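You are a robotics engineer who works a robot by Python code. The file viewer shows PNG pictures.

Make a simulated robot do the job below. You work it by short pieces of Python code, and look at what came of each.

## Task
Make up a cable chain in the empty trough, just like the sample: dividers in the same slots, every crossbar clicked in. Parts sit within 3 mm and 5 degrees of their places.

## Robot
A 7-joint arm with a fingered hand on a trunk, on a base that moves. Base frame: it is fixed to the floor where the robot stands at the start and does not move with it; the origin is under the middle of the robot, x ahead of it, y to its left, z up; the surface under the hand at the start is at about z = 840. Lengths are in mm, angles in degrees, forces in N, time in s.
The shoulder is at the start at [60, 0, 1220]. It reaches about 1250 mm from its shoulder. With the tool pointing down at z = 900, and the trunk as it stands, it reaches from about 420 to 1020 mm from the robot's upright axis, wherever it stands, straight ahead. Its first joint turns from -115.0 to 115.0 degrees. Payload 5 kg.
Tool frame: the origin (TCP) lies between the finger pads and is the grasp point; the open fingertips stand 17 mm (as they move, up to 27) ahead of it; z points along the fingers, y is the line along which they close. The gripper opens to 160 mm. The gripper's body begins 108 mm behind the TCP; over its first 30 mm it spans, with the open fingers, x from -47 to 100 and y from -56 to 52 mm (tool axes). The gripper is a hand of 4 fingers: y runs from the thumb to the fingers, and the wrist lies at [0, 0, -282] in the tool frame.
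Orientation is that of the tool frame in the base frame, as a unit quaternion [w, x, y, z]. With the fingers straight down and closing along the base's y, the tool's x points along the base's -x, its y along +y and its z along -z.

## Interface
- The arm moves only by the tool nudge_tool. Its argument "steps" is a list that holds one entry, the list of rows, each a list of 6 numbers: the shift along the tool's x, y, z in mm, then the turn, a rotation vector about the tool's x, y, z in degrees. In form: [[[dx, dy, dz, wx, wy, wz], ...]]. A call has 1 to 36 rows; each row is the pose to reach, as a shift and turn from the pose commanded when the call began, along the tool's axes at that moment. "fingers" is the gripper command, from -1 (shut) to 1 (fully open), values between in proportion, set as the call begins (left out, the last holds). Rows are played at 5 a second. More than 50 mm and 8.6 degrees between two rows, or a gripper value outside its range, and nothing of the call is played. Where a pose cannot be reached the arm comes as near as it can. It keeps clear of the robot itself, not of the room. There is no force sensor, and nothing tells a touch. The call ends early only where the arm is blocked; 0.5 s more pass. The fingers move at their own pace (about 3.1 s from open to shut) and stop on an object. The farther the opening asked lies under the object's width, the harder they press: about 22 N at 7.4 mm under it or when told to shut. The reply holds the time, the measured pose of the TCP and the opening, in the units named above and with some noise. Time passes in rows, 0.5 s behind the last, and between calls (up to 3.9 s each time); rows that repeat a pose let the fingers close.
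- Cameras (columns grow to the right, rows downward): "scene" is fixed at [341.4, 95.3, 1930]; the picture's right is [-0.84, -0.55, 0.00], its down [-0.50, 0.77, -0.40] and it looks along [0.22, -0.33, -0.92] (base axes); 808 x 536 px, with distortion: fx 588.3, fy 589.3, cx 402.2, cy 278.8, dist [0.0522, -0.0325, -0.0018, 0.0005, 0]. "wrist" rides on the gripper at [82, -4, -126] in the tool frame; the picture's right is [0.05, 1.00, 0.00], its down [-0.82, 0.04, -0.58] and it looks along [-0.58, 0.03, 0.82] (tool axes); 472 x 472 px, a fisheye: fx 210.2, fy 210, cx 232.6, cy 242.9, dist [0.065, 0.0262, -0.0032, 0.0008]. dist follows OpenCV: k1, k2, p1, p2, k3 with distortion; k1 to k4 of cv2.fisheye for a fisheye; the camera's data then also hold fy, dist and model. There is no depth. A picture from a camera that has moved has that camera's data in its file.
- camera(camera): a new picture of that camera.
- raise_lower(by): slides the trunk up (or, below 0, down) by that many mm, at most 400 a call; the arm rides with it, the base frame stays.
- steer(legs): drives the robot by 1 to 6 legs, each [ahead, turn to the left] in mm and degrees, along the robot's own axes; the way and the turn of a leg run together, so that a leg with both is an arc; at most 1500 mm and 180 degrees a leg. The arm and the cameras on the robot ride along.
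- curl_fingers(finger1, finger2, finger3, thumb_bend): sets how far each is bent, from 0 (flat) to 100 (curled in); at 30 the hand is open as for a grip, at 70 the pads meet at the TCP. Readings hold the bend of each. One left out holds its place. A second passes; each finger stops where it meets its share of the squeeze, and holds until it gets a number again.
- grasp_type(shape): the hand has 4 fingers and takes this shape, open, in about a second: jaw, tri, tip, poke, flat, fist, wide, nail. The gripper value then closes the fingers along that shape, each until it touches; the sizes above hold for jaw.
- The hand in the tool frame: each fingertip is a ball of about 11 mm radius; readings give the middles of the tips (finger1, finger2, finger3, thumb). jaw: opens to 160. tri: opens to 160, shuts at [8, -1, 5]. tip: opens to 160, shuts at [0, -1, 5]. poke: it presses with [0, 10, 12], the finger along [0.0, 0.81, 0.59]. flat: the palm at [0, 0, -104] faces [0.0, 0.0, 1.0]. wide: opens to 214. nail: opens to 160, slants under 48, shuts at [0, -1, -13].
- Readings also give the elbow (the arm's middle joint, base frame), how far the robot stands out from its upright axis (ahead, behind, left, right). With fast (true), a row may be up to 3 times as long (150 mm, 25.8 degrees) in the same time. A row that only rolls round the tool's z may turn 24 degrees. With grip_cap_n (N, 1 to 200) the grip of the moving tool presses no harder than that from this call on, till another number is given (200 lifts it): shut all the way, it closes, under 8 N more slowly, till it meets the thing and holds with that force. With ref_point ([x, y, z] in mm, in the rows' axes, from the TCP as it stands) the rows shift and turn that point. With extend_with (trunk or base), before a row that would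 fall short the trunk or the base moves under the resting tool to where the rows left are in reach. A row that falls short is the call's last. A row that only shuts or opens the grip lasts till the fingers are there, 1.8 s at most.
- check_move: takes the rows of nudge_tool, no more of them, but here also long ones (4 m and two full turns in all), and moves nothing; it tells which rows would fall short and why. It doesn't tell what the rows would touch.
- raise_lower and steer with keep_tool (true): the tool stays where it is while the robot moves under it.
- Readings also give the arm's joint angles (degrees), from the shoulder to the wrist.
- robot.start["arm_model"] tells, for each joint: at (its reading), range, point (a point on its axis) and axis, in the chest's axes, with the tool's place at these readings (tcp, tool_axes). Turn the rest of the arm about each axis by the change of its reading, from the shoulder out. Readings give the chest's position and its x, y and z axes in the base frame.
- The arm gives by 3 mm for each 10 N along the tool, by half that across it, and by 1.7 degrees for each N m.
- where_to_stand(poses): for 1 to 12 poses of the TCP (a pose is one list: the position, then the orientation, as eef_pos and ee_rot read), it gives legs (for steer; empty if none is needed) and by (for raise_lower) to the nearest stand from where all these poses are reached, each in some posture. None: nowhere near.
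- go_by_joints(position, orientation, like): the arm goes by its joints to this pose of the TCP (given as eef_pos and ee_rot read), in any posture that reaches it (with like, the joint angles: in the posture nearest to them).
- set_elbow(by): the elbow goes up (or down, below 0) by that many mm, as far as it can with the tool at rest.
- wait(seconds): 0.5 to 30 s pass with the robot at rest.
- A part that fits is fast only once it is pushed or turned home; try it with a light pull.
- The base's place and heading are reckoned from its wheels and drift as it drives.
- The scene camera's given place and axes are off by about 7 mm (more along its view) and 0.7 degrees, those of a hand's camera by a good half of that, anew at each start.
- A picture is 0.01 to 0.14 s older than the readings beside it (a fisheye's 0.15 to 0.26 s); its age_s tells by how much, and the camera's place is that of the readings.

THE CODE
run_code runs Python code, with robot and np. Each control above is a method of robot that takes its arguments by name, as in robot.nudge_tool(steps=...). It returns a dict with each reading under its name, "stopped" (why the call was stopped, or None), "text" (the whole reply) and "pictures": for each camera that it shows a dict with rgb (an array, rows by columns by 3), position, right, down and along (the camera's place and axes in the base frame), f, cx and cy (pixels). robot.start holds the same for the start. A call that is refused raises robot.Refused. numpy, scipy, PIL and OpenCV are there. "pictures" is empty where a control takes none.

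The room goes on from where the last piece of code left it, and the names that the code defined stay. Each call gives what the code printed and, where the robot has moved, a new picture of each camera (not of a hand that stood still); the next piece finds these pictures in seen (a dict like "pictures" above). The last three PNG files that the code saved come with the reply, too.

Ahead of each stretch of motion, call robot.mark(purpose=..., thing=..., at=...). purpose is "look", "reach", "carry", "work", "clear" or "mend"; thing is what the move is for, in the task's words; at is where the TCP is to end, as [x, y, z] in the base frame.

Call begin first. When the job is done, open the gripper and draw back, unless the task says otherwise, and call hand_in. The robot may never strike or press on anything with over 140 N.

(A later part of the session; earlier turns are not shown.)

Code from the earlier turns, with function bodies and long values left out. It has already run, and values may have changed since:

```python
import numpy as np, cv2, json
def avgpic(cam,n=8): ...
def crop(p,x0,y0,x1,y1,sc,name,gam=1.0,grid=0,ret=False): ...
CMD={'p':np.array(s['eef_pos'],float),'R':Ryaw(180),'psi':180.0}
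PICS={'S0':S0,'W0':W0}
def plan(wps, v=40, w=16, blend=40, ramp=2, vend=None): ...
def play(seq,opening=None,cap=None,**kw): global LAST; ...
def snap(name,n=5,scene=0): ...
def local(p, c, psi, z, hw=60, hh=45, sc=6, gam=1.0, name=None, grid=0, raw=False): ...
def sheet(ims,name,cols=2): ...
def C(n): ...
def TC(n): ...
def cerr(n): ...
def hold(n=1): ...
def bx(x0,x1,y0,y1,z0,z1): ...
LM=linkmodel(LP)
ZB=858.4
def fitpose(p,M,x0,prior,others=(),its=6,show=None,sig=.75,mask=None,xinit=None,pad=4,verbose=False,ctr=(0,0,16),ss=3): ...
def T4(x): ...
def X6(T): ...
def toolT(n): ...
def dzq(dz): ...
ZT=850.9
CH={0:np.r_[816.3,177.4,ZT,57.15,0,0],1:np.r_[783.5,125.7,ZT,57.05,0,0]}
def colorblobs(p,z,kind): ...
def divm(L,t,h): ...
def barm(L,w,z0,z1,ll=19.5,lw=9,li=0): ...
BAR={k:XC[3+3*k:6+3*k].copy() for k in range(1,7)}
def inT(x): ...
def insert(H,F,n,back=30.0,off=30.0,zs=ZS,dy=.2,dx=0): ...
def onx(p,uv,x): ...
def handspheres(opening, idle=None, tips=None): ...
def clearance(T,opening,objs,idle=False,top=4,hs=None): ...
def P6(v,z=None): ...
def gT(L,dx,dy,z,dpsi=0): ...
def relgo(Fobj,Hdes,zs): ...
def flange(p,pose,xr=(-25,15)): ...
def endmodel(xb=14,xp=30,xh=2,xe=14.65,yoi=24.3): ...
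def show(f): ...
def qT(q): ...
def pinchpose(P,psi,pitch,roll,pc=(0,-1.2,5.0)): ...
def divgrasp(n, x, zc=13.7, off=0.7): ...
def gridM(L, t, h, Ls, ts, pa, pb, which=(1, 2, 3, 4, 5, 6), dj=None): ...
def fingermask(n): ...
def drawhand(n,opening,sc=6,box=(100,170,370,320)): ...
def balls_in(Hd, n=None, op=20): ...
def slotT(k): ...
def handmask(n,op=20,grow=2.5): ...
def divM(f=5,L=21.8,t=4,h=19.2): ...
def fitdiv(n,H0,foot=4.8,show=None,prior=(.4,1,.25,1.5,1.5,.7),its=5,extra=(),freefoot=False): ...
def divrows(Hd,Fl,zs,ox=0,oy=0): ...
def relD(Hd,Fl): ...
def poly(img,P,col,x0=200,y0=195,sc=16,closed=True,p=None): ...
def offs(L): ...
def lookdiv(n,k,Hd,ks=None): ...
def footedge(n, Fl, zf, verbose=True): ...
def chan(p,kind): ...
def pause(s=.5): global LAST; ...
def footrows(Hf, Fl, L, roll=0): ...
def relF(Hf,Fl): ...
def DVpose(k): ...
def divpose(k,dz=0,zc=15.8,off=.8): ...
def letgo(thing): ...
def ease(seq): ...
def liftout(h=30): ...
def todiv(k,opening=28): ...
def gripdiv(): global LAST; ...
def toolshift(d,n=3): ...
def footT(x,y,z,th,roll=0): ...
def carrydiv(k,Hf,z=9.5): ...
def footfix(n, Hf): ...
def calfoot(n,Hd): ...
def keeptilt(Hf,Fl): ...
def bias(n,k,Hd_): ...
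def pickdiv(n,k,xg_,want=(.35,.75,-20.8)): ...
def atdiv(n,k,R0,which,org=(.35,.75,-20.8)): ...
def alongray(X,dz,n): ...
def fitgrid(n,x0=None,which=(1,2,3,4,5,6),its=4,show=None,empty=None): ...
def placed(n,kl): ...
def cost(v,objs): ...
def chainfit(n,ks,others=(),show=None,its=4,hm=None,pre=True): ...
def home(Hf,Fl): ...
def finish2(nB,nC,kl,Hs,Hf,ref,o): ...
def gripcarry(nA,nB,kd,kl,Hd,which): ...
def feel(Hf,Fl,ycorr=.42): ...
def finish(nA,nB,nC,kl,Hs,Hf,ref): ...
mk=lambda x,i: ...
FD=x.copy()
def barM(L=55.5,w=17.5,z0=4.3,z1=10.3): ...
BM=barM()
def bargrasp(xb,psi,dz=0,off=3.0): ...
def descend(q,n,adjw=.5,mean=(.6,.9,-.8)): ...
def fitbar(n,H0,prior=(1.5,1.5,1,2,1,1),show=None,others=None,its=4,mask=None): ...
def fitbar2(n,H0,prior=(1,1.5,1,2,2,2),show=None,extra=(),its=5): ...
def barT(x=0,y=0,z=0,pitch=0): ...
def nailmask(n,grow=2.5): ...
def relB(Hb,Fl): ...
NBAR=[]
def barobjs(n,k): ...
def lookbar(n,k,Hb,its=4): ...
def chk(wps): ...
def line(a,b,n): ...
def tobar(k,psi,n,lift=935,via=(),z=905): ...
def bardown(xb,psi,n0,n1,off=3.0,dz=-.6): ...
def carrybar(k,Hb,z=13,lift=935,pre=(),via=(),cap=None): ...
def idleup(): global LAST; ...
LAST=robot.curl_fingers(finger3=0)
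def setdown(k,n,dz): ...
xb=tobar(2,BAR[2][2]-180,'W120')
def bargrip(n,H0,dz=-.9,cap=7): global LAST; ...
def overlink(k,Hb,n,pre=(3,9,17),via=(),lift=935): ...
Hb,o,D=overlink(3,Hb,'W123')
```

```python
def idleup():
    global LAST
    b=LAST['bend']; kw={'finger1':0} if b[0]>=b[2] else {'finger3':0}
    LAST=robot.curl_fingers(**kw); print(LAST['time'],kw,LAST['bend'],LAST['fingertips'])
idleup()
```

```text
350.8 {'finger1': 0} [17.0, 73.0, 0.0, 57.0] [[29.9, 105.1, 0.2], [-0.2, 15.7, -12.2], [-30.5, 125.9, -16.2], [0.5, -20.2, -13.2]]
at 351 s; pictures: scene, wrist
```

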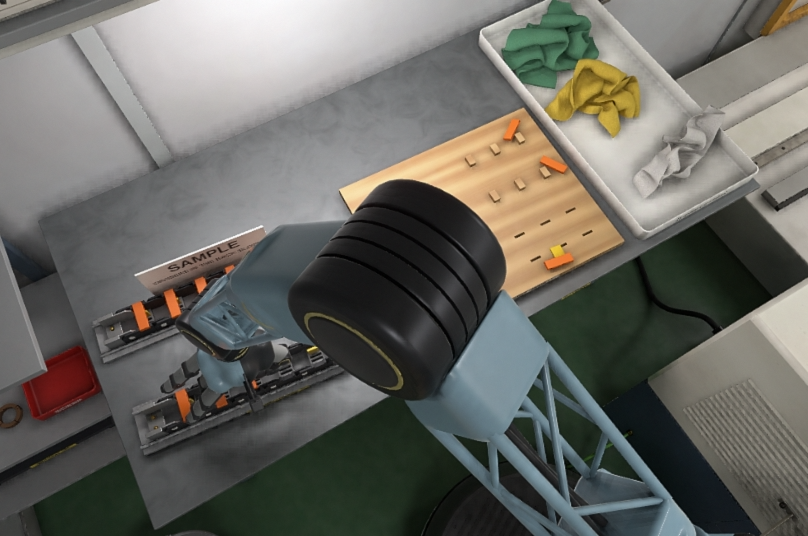

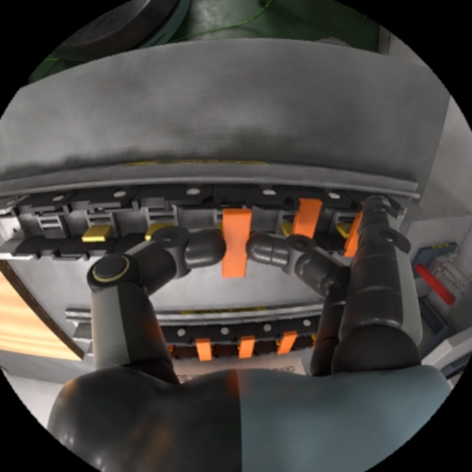

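```python
play(offs([(-.1,.1,-1),(-.1,.1,-2)]),cap=16); print(LAST['bend']); idleup()
n='W124'; snap(n,8); sh=[]; Hb2=fitbar2(n,Hb,show=sh); sheet(sh,'a.png',1)
```

```text
t 351.8 pos [714.4, 28.6, 895.0] cmd [714.   26.6 894.1] psi 147.1 err [0.4 2.  0.9] roterr [ 0.02 -0.07  0.16] open 120.4 stopped None
   tips [[29.9, 110.4, -4.1], [-0.2, 15.7, -12.2], [-30.3, 127.0, -16.7], [0.5, -20.2, -13.2]] J [6.0, 43.6, 8.2, 107.1, -1.7, 26.5, -55.8] chestz 1218.5
[12.0, 73.0, 0.0, 57.0]
352.7 {'finger1': 0} [14.0, 73.0, 0.0, 57.0] [[30.6, 108.9, -3.4], [-0.2, 15.7, -12.2], [-30.3, 127.0, -16.7], [0.5, -20.2, -13.2]]
W124 bar [-3.38  3.27 -0.13  0.11 -1.08  6.2 ] [0.27 0.13 0.34 0.19 0.34 0.9 ] balls [-15.   13.4  19.2  14.3] [8.83]
at 353 s; pictures: scene, wrist, a.png
```

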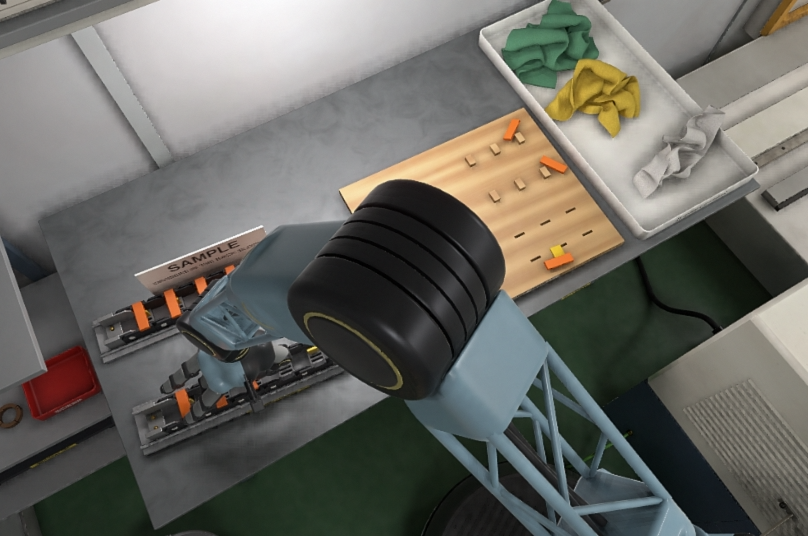

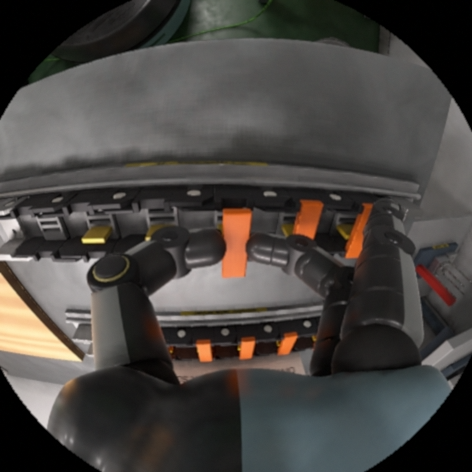

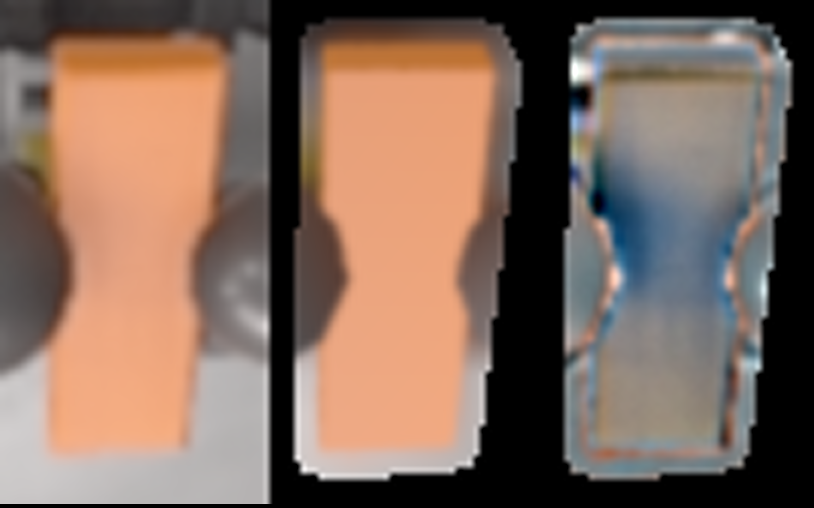

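```python
LAST=robot.curl_fingers(finger1=1); print(LAST['time'],LAST['bend'],LAST['fingertips'])
```

```text
353.6 [14.0, 73.0, 0.0, 57.0] [[30.6, 108.9, -3.4], [-0.2, 15.7, -12.2], [-30.3, 127.0, -16.7], [0.5, -20.2, -13.2]]
at 354 s; pictures: scene, wrist
```

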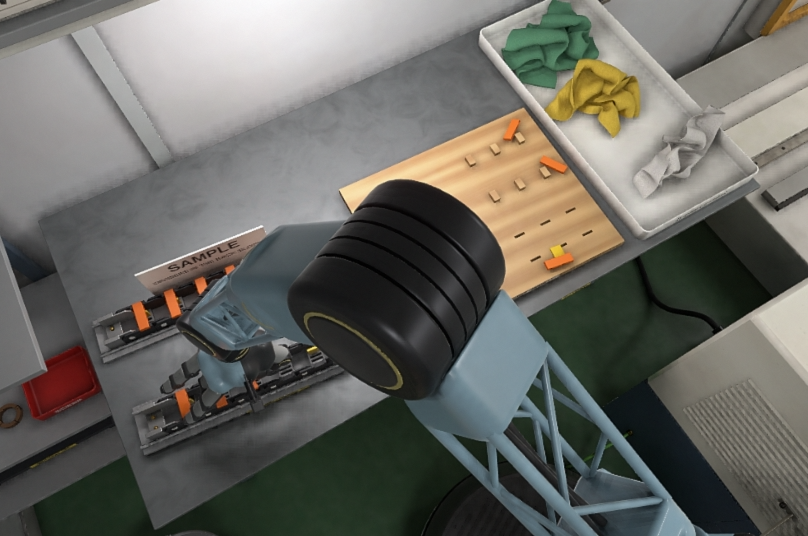

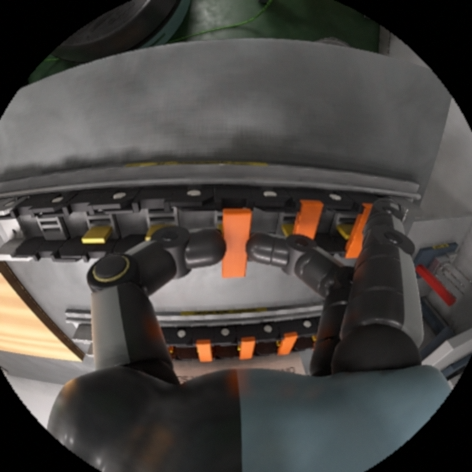

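```python
play(offs([(0,0,-.5)]),cap=200); print(LAST['bend']); idleup()
n='W125'; snap(n,8); sh=[]; Hb2=fitbar2(n,Hb,show=sh); sheet(sh,'a.png',1)
```

```text
t 353.9 pos [714.4, 28.8, 895.0] cmd [714.   26.6 893.6] psi 147.1 err [0.4 2.2 1.4] roterr [ 0.02 -0.07  0.16] open 118.8 stopped None
   tips [[30.6, 108.9, -3.4], [-0.2, 15.7, -12.2], [-30.3, 127.0, -16.7], [0.5, -20.2, -13.2]] J [6.0, 43.6, 8.2, 107.1, -1.7, 26.5, -55.8] chestz 1218.5
[14.0, 73.0, 0.0, 57.0]
354.8 {'finger1': 0} [1.0, 73.0, 0.0, 57.0] [[29.3, 126.2, -16.4], [-0.2, 15.7, -12.2], [-30.3, 127.0, -16.7], [0.5, -20.2, -13.2]]
W125 bar [-3.37  3.25 -0.12  0.11 -1.09  6.04] [0.27 0.13 0.35 0.19 0.33 0.87] balls [-15.   13.5  19.2  14.2] [8.99]
at 355 s; pictures: scene, wrist, a.png
```

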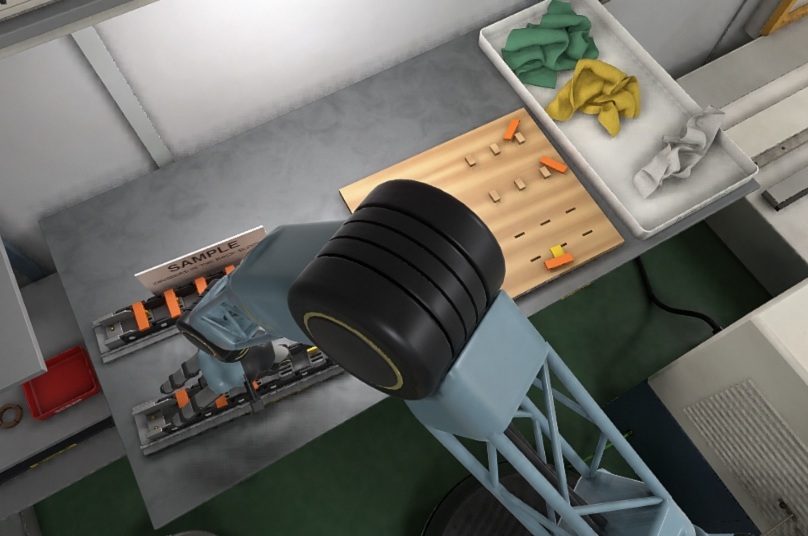

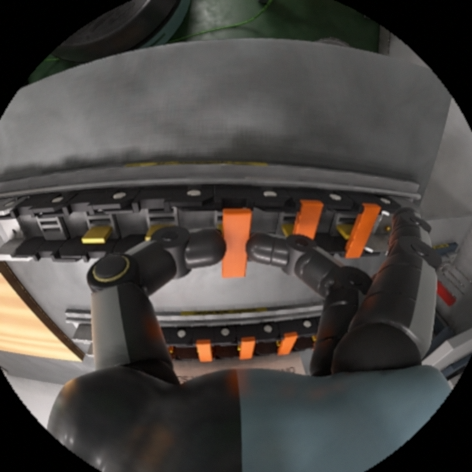

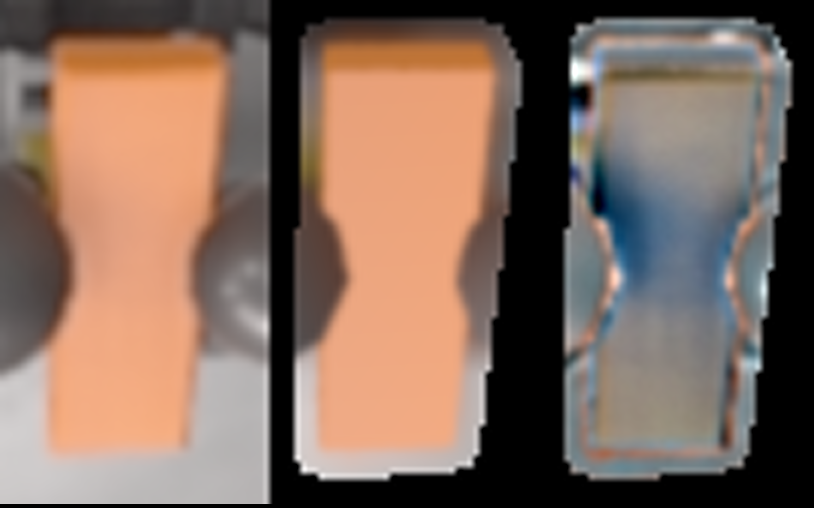

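```python
def bartonotch(k,Hb,D,n,z=8.5):
    dz=z-D[2]; a,c=-D[0],-D[1]-.3
    play(offs([(a*.5,c*.5,dz*.3),(a*.95,c*.95,dz*.7),(a,c,dz*.95),(a,c,dz),(a,c,dz),(a,c,dz)])); print(LAST['bend'])
    return lookbar(n,k,Hb)
n='W125'; o=chainfit(n,(3,),others=[(BM,Hb2)]+barobjs(n,3),hm=nailmask(n)); D=relB(Hb2,o[3])
Hb,o,D=bartonotch(3,Hb2,D,'W126')
```

```text
W125 common shift [-1.61  0.85  0.58] [8.94]
fit [ -4.36   7.49 -43.2  -90.02   5.95   0.07] sd [0.22 0.15 0.45 0.16 0.19 0.17] rms 5.52 0.14
   link 3 rel. to common [ 1.86  0.8  -0.47 -0.44  0.09  0.03]
bar rel. to its seat (along chain, across, up, yaw, pitch, roll) [-0.24  1.04 20.74  0.24 -1.    0.09]
t 356.2 pos [716.4, 28.0, 880.2] cmd [715.2  26.  881.4] psi 147.1 err [ 1.2  2.  -1.2] roterr [ 0.02 -0.07  0.16] open 134.4 stopped None
   tips [[29.3, 126.2, -16.4], [-0.2, 15.7, -12.2], [-30.3, 127.0, -16.7], [0.5, -20.2, -13.2]] J [5.9, 44.9, 8.1, 106.8, -1.8, 25.5, -55.7] chestz 1218.5
[0.0, 73.0, 0.0, 57.0]
W126 est-cmd [ 0.79  2.25 -0.83] cam [ 0.4  2.5 -0.5] read [ 1.2  2.  -1.2] rot(world) [-0.1   0.01 -0.15]
W126 common shift [-0.82  0.81  0.46] [9.14]
fit [ -2.52   5.83 -29.4  -90.06   5.91   0.23] sd [0.19 0.11 0.29 0.12 0.17 0.15] rms 5.85 0.155
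   link 3 rel. to common [ 1.51  0.7  -0.57 -0.48  0.11  0.19]
W126 bar [-2.97  3.25  0.26  0.26 -1.24  6.38] [0.21 0.11 0.28 0.13 0.32 0.7 ] balls [-15.   13.4  19.2  14. ] [8.11]
bar rel. to its seat (along chain, across, up, yaw, pitch, roll) [-0.49 -0.32  7.22  0.45 -0.96  0.47]
at 356 s; pictures: scene, wrist, a.png
```

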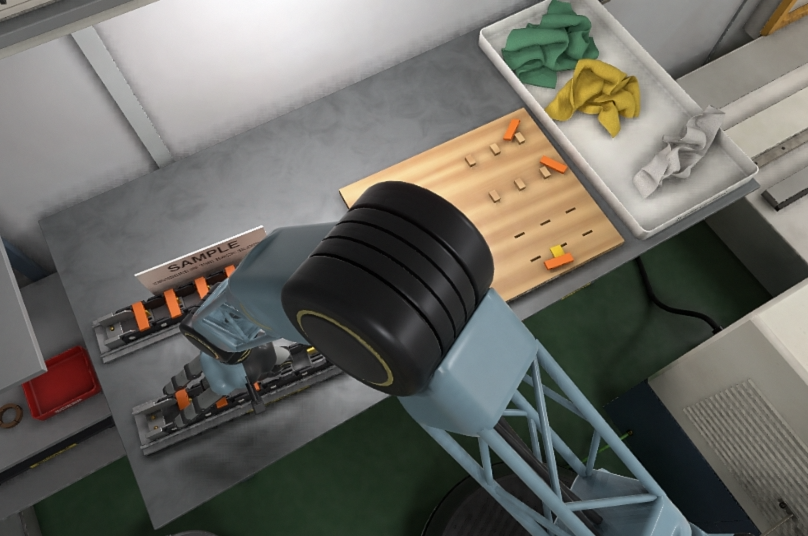

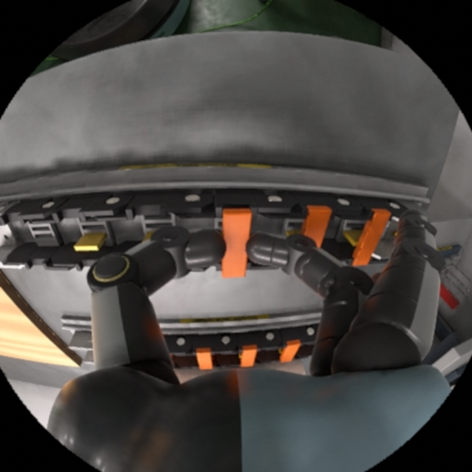

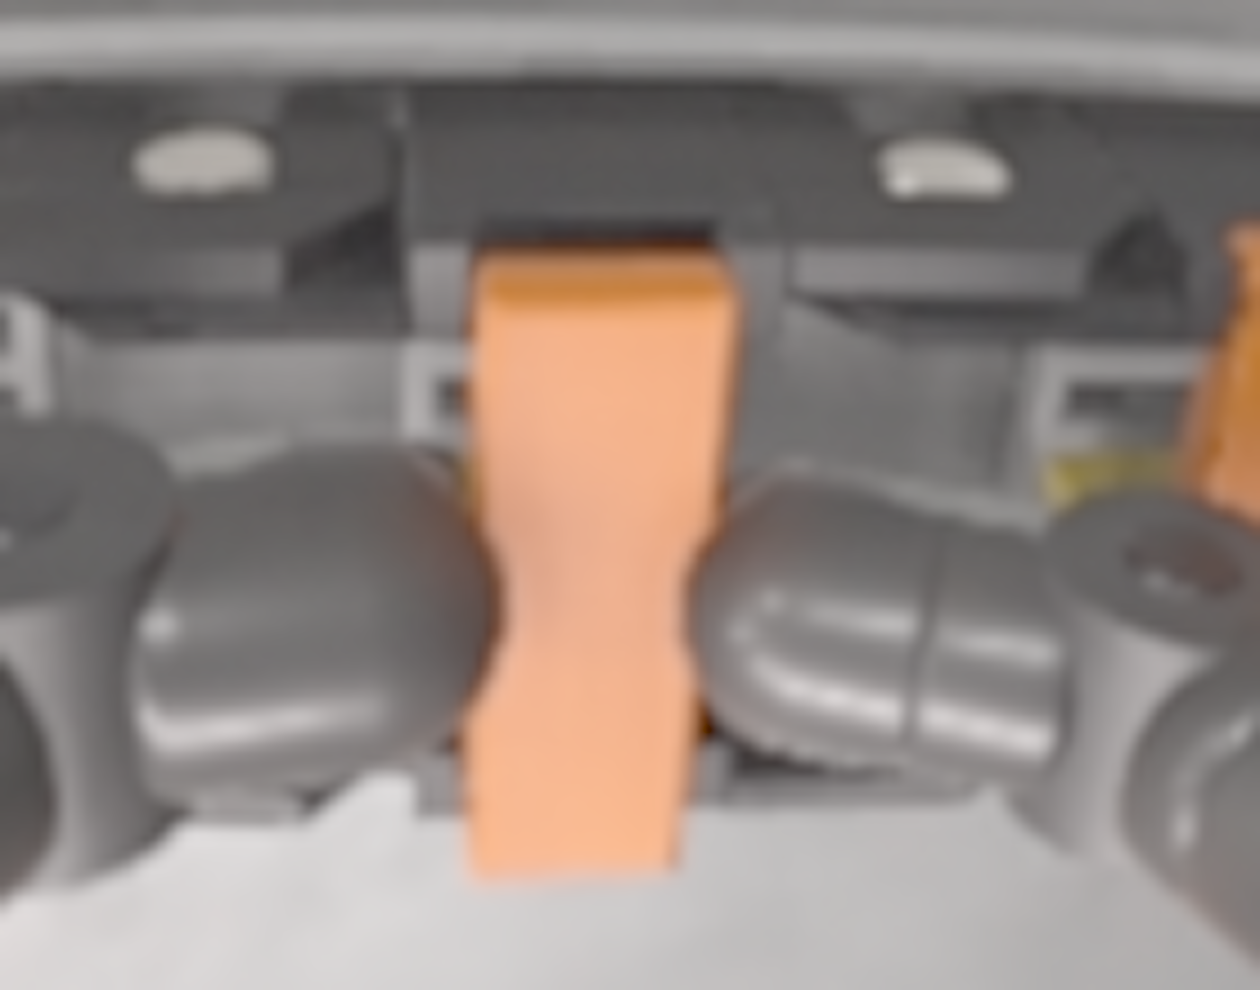

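```python
def barin(k,Hb,D,n1,n2,n3):
    a,c=-D[0]-.1,-D[1]-.4; dz=-D[2]-2
    robot.mark(purpose='work',thing='crossbar',at=[round(float(v),1) for v in CMD['p']+[0,0,dz-5]])
    play(offs([(a,c,dz*f) for f in (.15,.42,.7,.9,1,1,1)])); H2,o,D=lookbar(n1,k,Hb)
    if D[2]>1.6 or abs(D[4])>2.5: print('not in yet'); return H2,o,D,False
    play(offs([(0,0,z) for z in (-1.7,-3.5,-5,-5,-5)])); H2,o,D=lookbar(n2,k,H2); op=o
    play(offs([(0,0,z) for z in (3,7,10.5,12.8,13.8,13.8,13.8)])); H3,o,D=lookbar(n3,k,Hb); print('link height',(toolT(n3)@T4(o[k]))[2,3]-ZT,'pressed',(toolT(n2)@T4(op[k]))[2,3]-ZT)
    sheet([crop(C(n),130,170,370,290,5.5,None,gam=.5,ret=True) for n in (n2,n3)],'a.png',1); return H3,o,D,True
H2,o,D,ok=barin(3,Hb,D,'W127','W128','W129')
```

```text
t 357.7 pos [714.9, 27.2, 874.0] cmd [715.5  26.3 872.2] psi 147.1 err [-0.6  0.9  1.8] roterr [-0.01 -0.18  0.16] open 133.9 stopped None
   tips [[29.3, 126.2, -16.4], [-0.7, 14.1, -12.8], [-30.3, 127.0, -16.7], [-0.3, -20.1, -14.8]] J [5.9, 45.6, 8.0, 106.6, -1.9, 24.9, -55.7] chestz 1218.5
W127 est-cmd [-0.02  2.32  1.78] cam [0.6 3.8 1.7] read [-0.6  0.9  1.8] rot(world) [-0.1  -0.12 -0.14]
W127 common shift [-0.75  0.89  0.48] [8.45]
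fit [ -3.14   5.34 -22.33 -90.13   5.85   0.38] sd [0.18 0.11 0.21 0.13 0.17 0.15] rms 5.53 0.143
   link 3 rel. to common [ 1.4   0.6  -0.1  -0.54 -0.03  0.24]
W127 bar [-3.57  3.28  0.85  0.11 -0.58  7.31] [0.26 0.12 0.32 0.15 0.33 0.78] balls [-14.9  14.2  19.2  15. ] [6.67]
bar rel. to its seat (along chain, across, up, yaw, pitch, roll) [-0.32 -0.27  0.73  0.3  -0.17  1.47]
t 358.8 pos [716.0, 27.8, 872.0] cmd [715.5  26.3 867.2] psi 147.1 err [0.5 1.5 4.8] roterr [ 0.1  -0.21  0.15] open 134.0 stopped None
   tips [[29.3, 126.2, -16.4], [-0.7, 15.7, -12.7], [-30.3, 127.0, -16.7], [-0.3, -20.1, -14.8]] J [5.8, 45.8, 8.0, 106.6, -2.0, 24.6, -55.7] chestz 1221.3
W128 est-cmd [0.93 2.02 5.22] cam [1.4 2.6 5.6] read [0.5 1.5 4.8] rot(world) [-0.15 -0.2  -0.19]
W128 common shift [-1.88 -0.6   0.29] [9.37]
fit [ -3.12   4.79 -20.45 -90.03   5.6    0.58] sd [0.16 0.1  0.17 0.11 0.15 0.14] rms 6.39 0.165
   link 3 rel. to common [ 0.52  0.78  0.3  -0.48 -0.28  0.33]
W128 bar [-4.02  3.02  2.32  0.03 -0.25  8.13] [0.23 0.12 0.26 0.13 0.35 0.72] balls [-15.4  15.1  18.9  16. ] [6.14]
bar rel. to its seat (along chain, across, up, yaw, pitch, roll) [-0.45 -0.67  0.3   0.09  0.33  2.53]
t 360.7 pos [713.8, 26.4, 880.7] cmd [715.5  26.3 881. ] psi 147.1 err [-1.7  0.1 -0.3] roterr [ 0.02 -0.07  0.13] open 134.6 stopped None
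   tips [[29.3, 126.2, -16.4], [0.3, 16.0, -12.2], [-30.3, 127.0, -16.7], [-0.6, -20.5, -14.1]] J [6.1, 44.9, 8.2, 106.8, -2.0, 25.4, -55.7] chestz 1220.4
W129 est-cmd [-0.87  0.6  -0.46] cam [-0.1  1.1 -0.7] read [-1.7  0.1 -0.3] rot(world) [-0.08  0.   -0.15]
W129 common shift [-1.46  1.31  1.09] [10.33]
fit [ -4.14   5.32 -27.17 -89.46   6.05   0.06] sd [0.2  0.12 0.29 0.15 0.17 0.17] rms 8.21 0.249
   link 3 rel. to common [ 0.45  0.15  1.08  0.12  0.23 -0.03]
W129 bar [-2.99  3.29  0.01 -0.06 -1.69  5.7 ] [0.21 0.11 0.28 0.14 0.28 0.68] balls [-14.9  13.7  19.3  14.1] [9.13]
bar rel. to its seat (along chain, across, up, yaw, pitch, roll) [-0.83  1.16  4.69 -0.41 -1.68 -0.35]
link height 2.0349418560931554 pressed 0.658377436495698
at 361 s; pictures: scene, wrist, a.png
```

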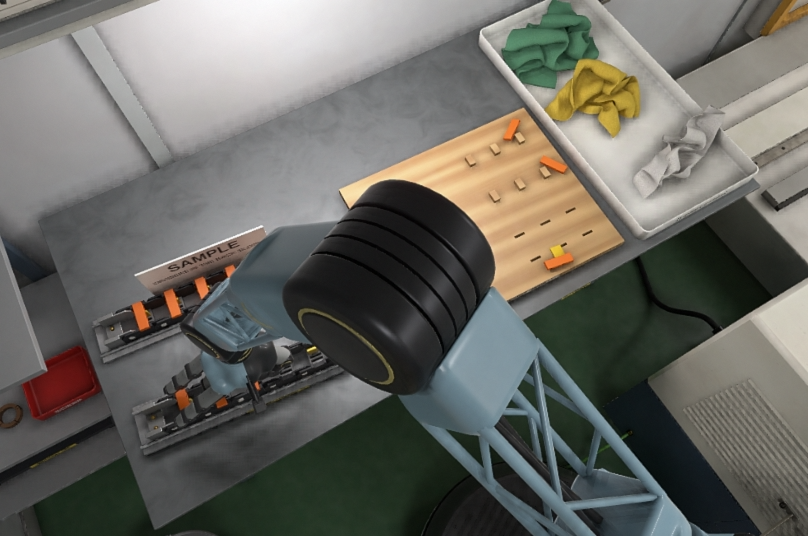

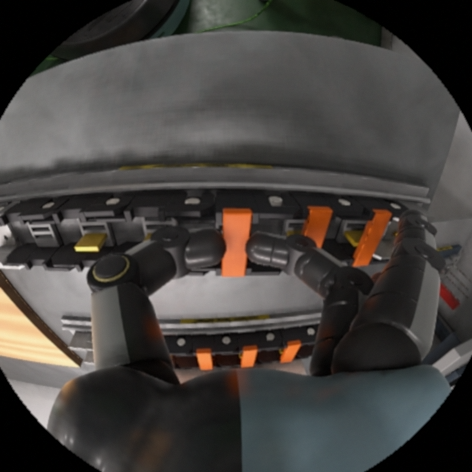

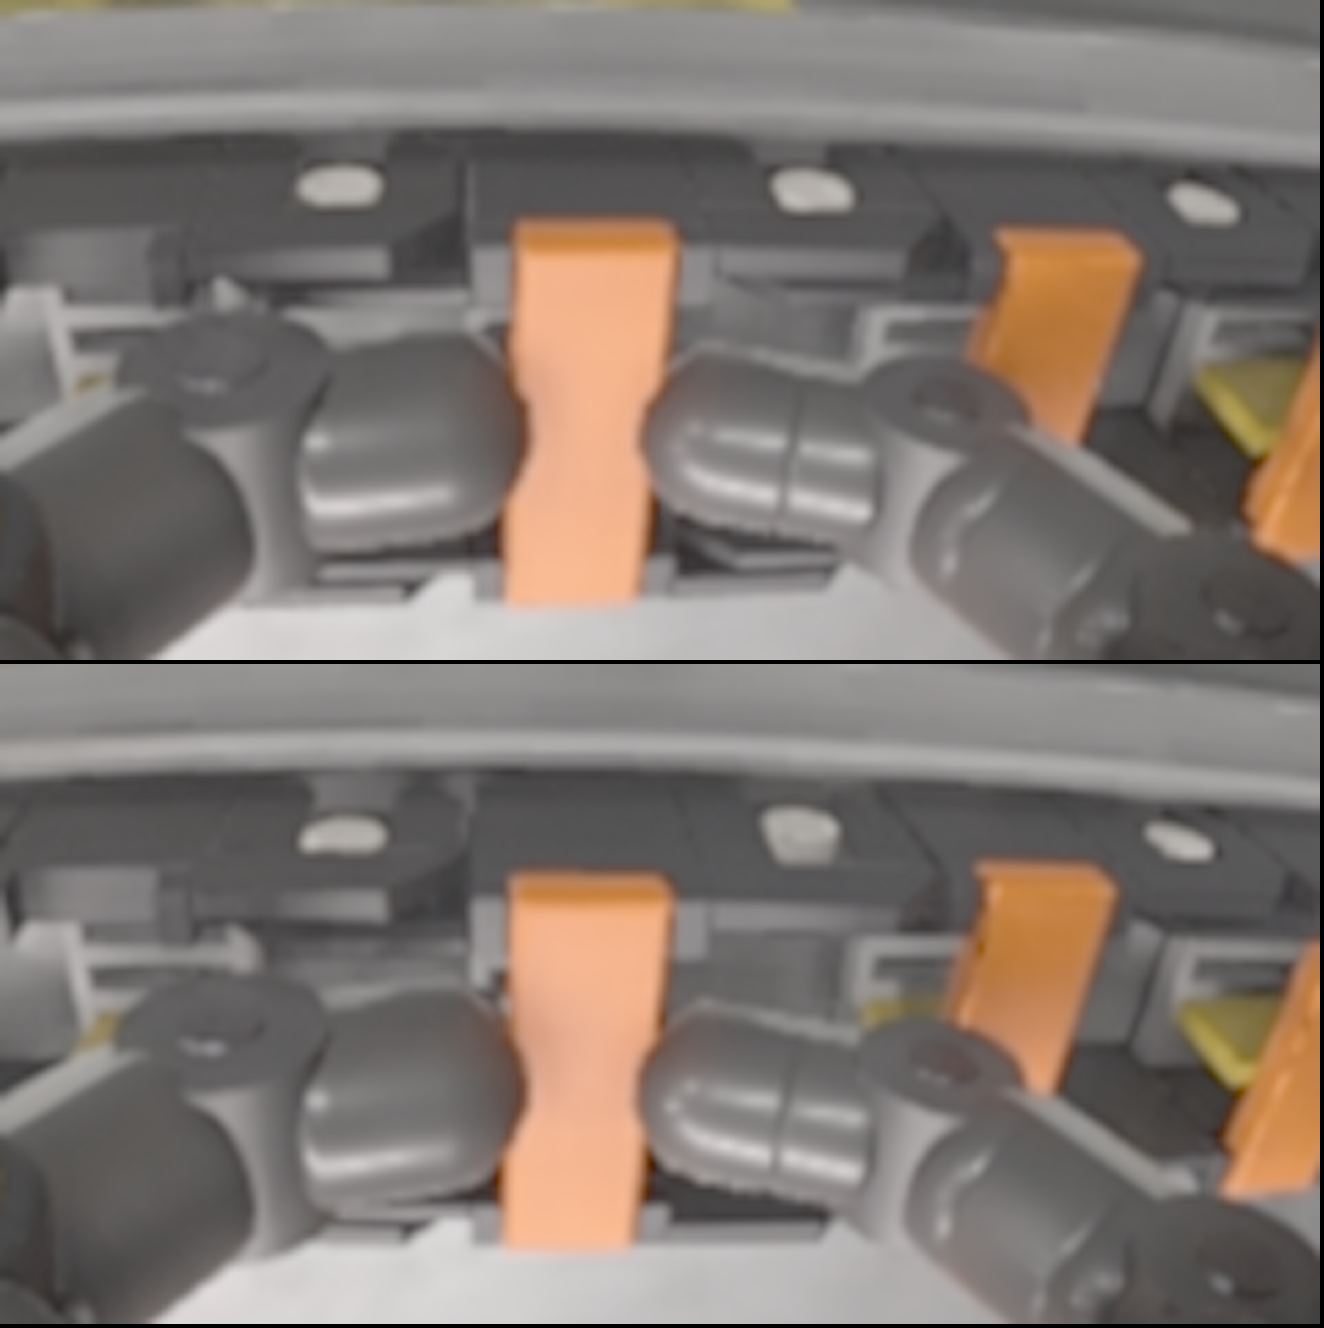

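```python
def setdown(k,n,dz):
    play(offs([(0,0,dz*f) for f in (.25,.6,.88,1,1)]))
    robot.mark(purpose='clear',thing='crossbar',at=[round(float(v),1) for v in CMD['p']+[0,0,32]])
    play(offs([(0,0,z) for z in (.6,1.5,5,16,28,32,32)]),opening=28); NBAR.append(k); print(LAST['bend'])
    snap(n,8); cerr(n); sh=[]; Ti=np.linalg.inv(toolT(n)); B0=X6(Ti@T4(np.array(CH[k],float))@barT())
    o=chainfit(n,(k,k+1),others=[(BM,B0)]+barobjs(n,k),hm=nailmask(n))
    B0=X6(T4(o[k])@barT()); B1=fitpose(TC(n),BM,B0,[1,1,1,1,1,1],others=[(LM,o[k])],its=4,mask=nailmask(n),ctr=(0,0,7)); relB(B1,o[k])
    crop(C(n),110,160,370,290,5,'a.png',gam=.5); return o
o=setdown(3,'W130',-7.3)
```

```text
t 361.8 pos [715.3, 26.8, 874.1] cmd [715.5  26.3 873.7] psi 147.1 err [-0.2  0.5  0.4] roterr [ 0.1  -0.21  0.12] open 134.8 stopped None
   tips [[29.3, 126.2, -16.4], [0.4, 15.4, -12.7], [-30.3, 127.0, -16.7], [-0.6, -20.5, -14.1]] J [6.0, 45.5, 8.1, 106.7, -2.1, 24.9, -55.6] chestz 1220.4
t 364.5 pos [717.1, 25.8, 903.4] cmd [715.5  26.3 905.7] psi 147.1 err [ 1.6 -0.5 -2.3] roterr [ 0.02 -0.07  0.13] open 28.7 stopped None
   tips [[29.9, 125.3, -15.5], [-0.4, 24.3, -12.5], [-30.3, 125.0, -14.1], [-0.1, -26.8, -14.2]] J [5.8, 42.8, 7.7, 106.8, -0.8, 27.4, -56.6] chestz 1221.0
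[2.0, 68.0, 1.0, 53.0]
W130 est-cmd [ 1.4   0.3  -1.14] cam [ 1.2  1.1 -0. ] read [ 1.6 -0.5 -2.3] rot(world) [-0.09 -0.   -0.13]
W130 common shift [-1.98 -0.18  1.17] [8.54]
fit [ -2.05   7.32 -51.99 -90.53   5.95   0.11] sd [0.18 0.09 0.34 0.12 0.17 0.16] rms 6.85 0.182
   link 3 rel. to common [ 0.5   0.64 -0.03 -0.92  0.13  0.11]
fit [ -1.68  66.42 -45.39 -89.63   5.97   0.31] sd [0.19 0.17 0.38 0.12 0.15 0.13] rms 6.17 0.163
   link 4 rel. to common [-0.72  0.3   0.53  0.44  0.15  0.22]
fit [ -2.29   4.82 -29.73   0.36  -0.31   6.58] sd [0.41 0.13 0.63 0.22 0.57 0.85] rms 7.86 0.199
bar rel. to its seat (along chain, across, up, yaw, pitch, roll) [ 0.18 -0.17 -0.16  0.91 -0.11  0.63]
at 364 s; pictures: scene, wrist, a.png
```

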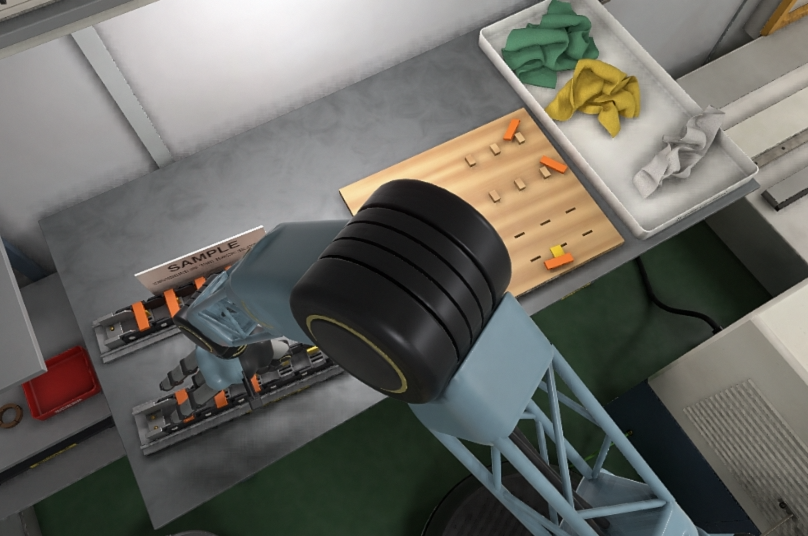

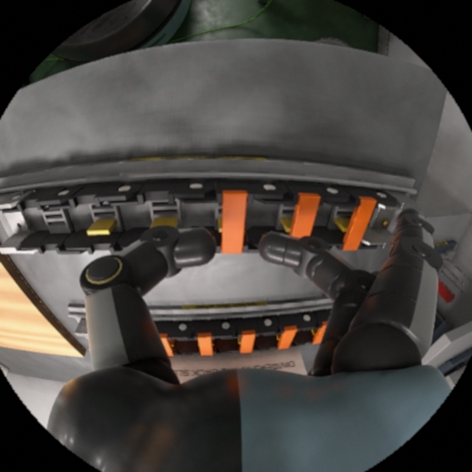

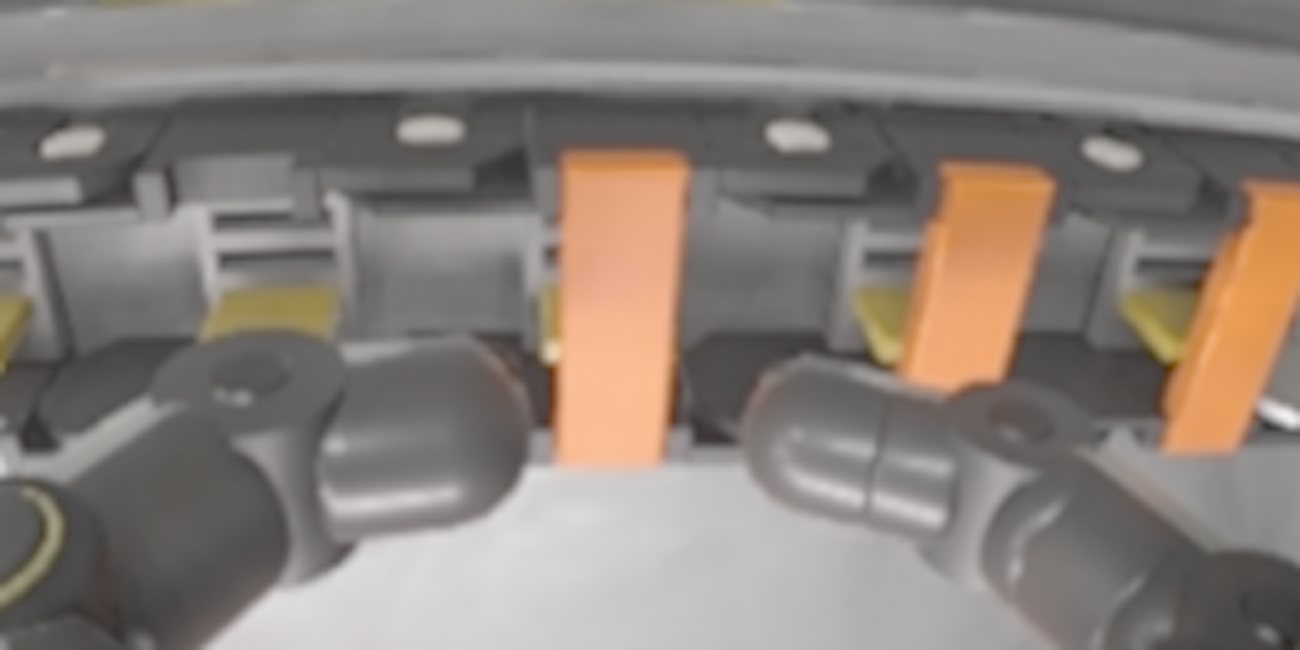

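```python
ims=[crop(C(n),200,195,280,270,8,None,gam=.7,ret=True) for n in ('W91','W83','W95','W96')]; sheet(ims,'a.png',2)
PICS['S130']=avgpic('scene',12)
ims=[local(C(n),(366,-510),53.7,ZB+4,45,35,7,gam=.8,grid=10) for n in ('W99','S130','W100','W120')]; sheet(ims,'b.png',2)
crop(C('W99'),0,0,472,472,2.5,'c.png')
```

```text
at 364 s; pictures: a.png, b.png, c.png
```

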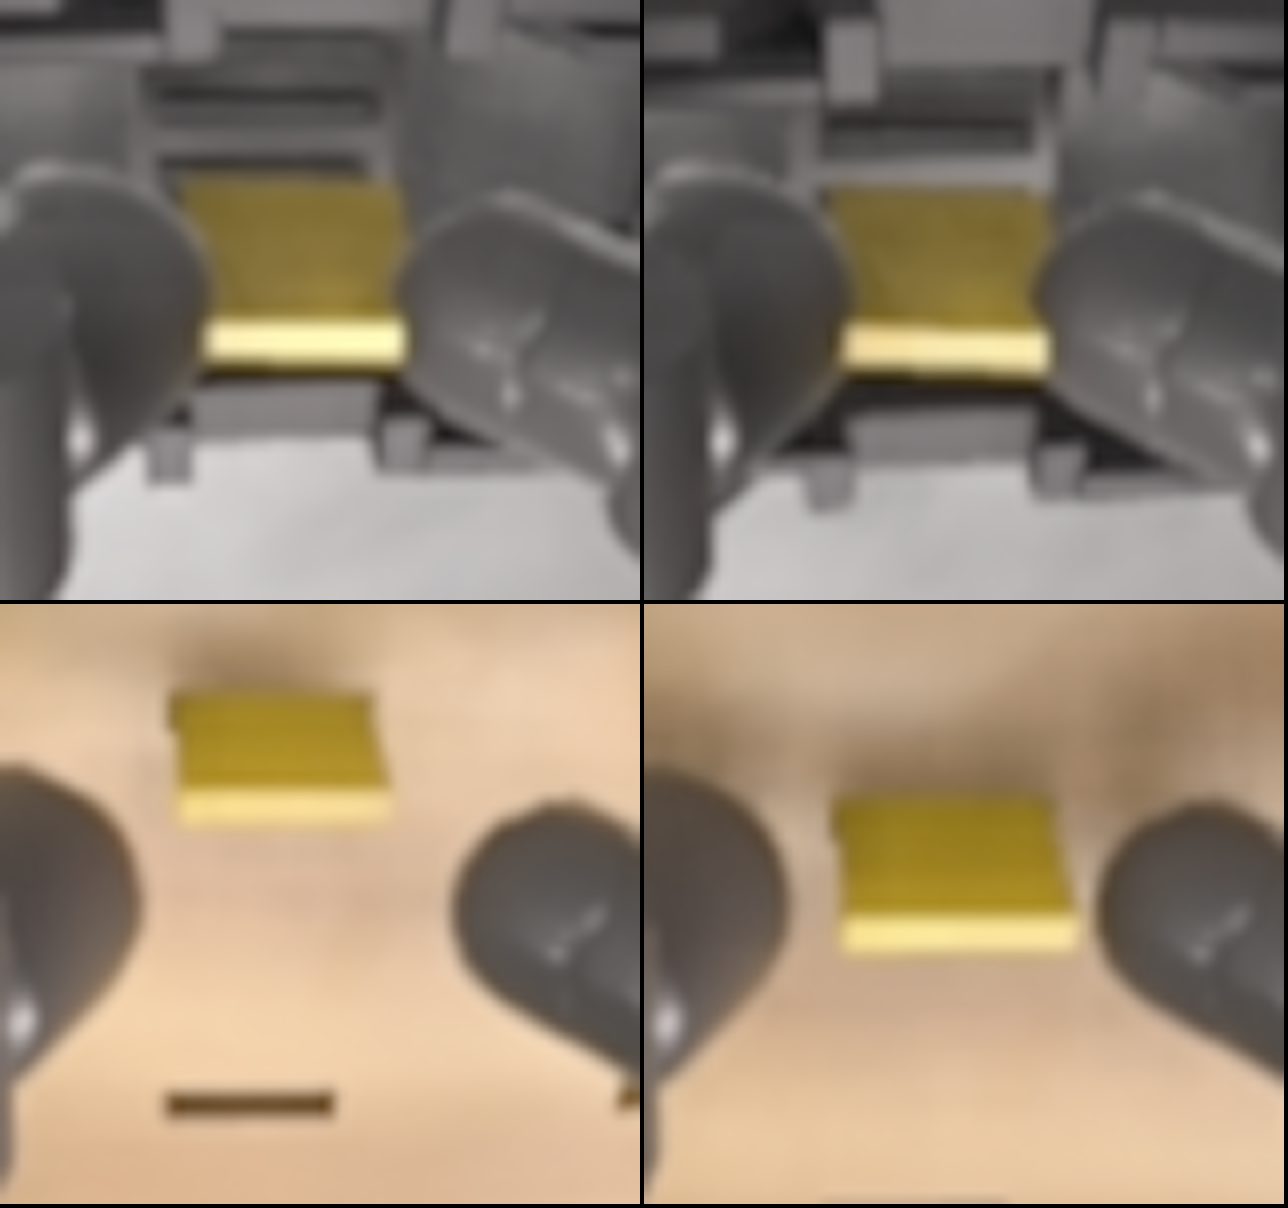

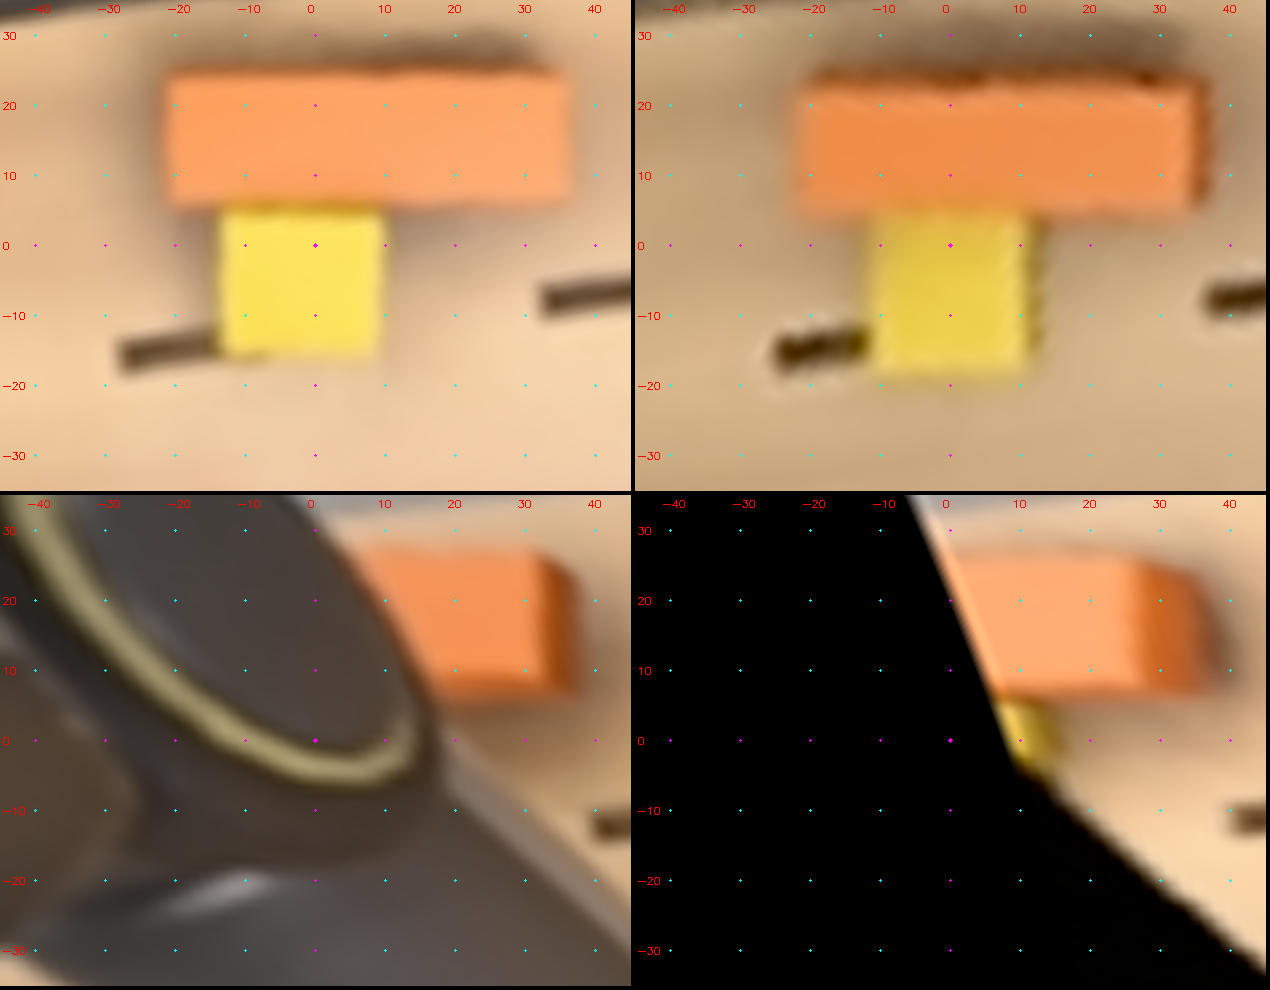

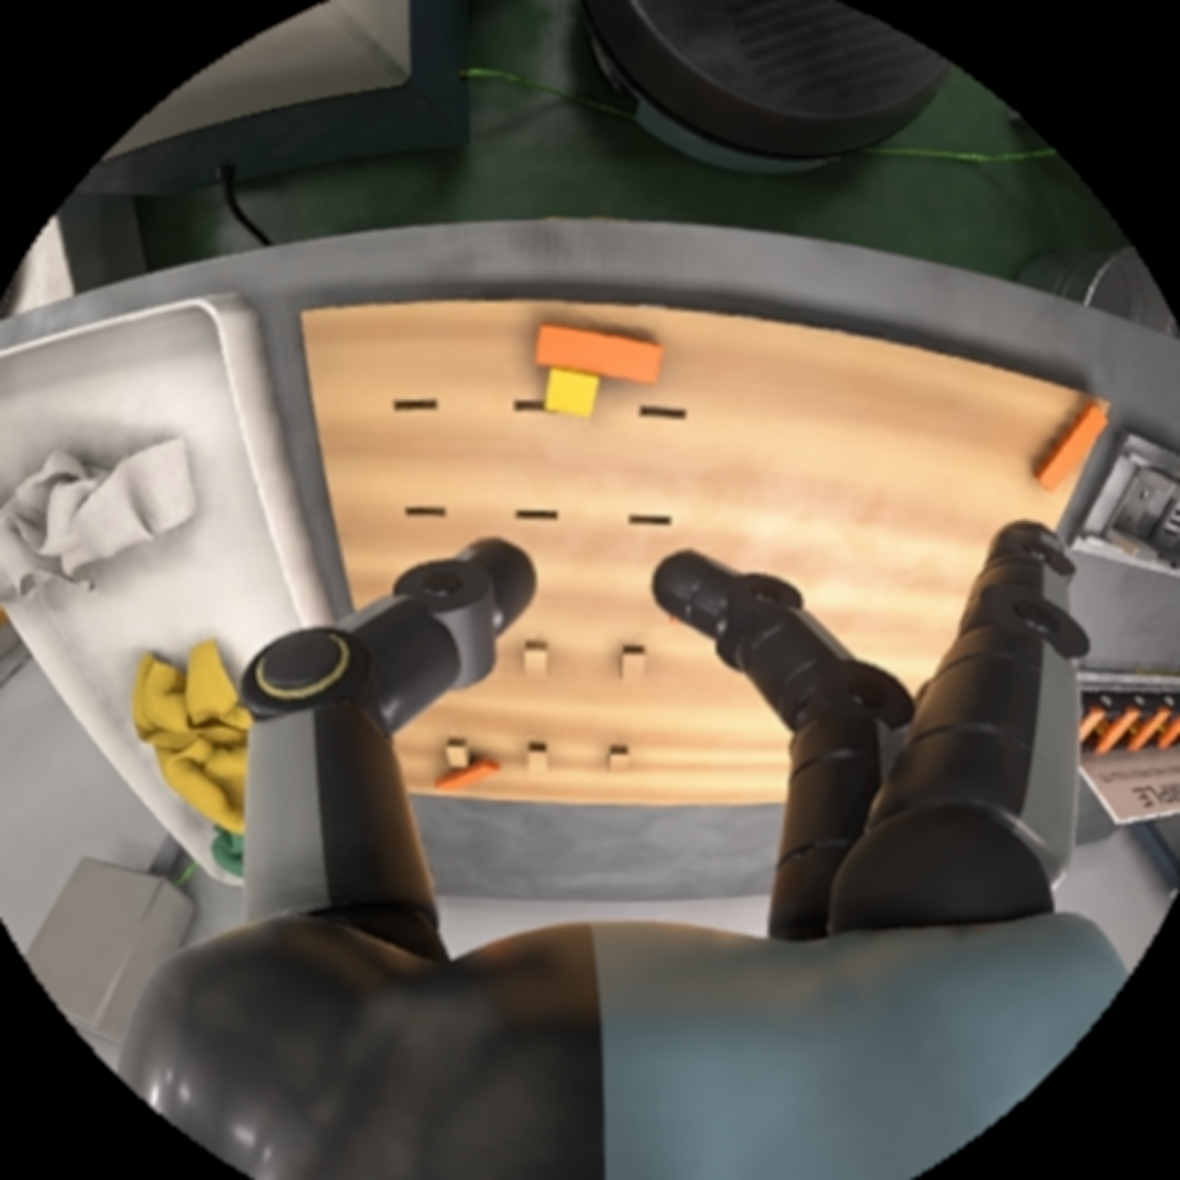

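```python
def tobar(k,psi,n,lift=935,via=(),z=905,off=3.0,others=()):
    q=bargrasp(BAR[k],psi,0,off); robot.mark(purpose='reach',thing='crossbar',at=[round(float(v),1) for v in q[:3]])
    h=q.copy(); h[2]=z; h[:3]-=np.array([.5,1.2,0]); p=hold()[0]; a=p+(h-p)*.12; a[2]=lift; b=h+(p-h)*.06; b[2]=lift-5
    play(ease(plan([a]+list(via)+[b,h],blend=[40]+[80]*len(via)+[30],ramp=3)))
    snap(n,8); cerr(n); sh=[]
    x=fitpose(C(n),BM,np.array([BAR[k][0],BAR[k][1],ZB,BAR[k][2],0,0]),[3,3,.01,4,.01,.01],its=7,show=sh,mask=nailmask(n),ctr=(0,0,7),others=others)
    sheet(sh,'a.png',1); return x
PM=[bx(-10.9,10.9,-12,12,0,4)]; print(FD)
BAR[4]=np.array([357.2,-494.5,53.5]); xd=np.array([369.5-1.2,-514.9+.9,ZB,53.7,0,0])
xb=tobar(4,53.5,'W131',off=12,others=[(PM,xd)])
local(C('W131'),xb[:2],xb[3],ZB+4,50,45,10,gam=.8,grid=10,name='b.png')
```

```text
[ 369.49270105 -514.91876438   53.68184993   22.6177308    20.44703189]
t 369.0 pos [365.5, -485.3, 903.4] cmd [ 364.1 -486.2  905. ] psi 53.5 err [ 1.4  0.9 -1.6] roterr [-0.11 -0.02  0.11] open 28.7 stopped None
   tips [[29.9, 125.3, -15.5], [-0.4, 24.3, -12.5], [-30.3, 125.0, -14.1], [-0.1, -26.8, -14.2]] J [50.7, 37.2, -9.5, 120.5, 22.4, 19.7, -42.5] chestz 1219.7
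W131 est-cmd [ 0.76  1.23 -1.29] cam [ 0.1  1.5 -1. ] read [ 1.4  0.9 -1.6] rot(world) [-0.07 -0.01 -0.1 ]
fit [ 358.45 -493.9   858.4    53.73   -0.      0.  ] sd [0.12 0.13 0.01 0.33 0.01 0.01] rms 3.45 0.073
at 369 s; pictures: scene, wrist, a.png, b.png
```

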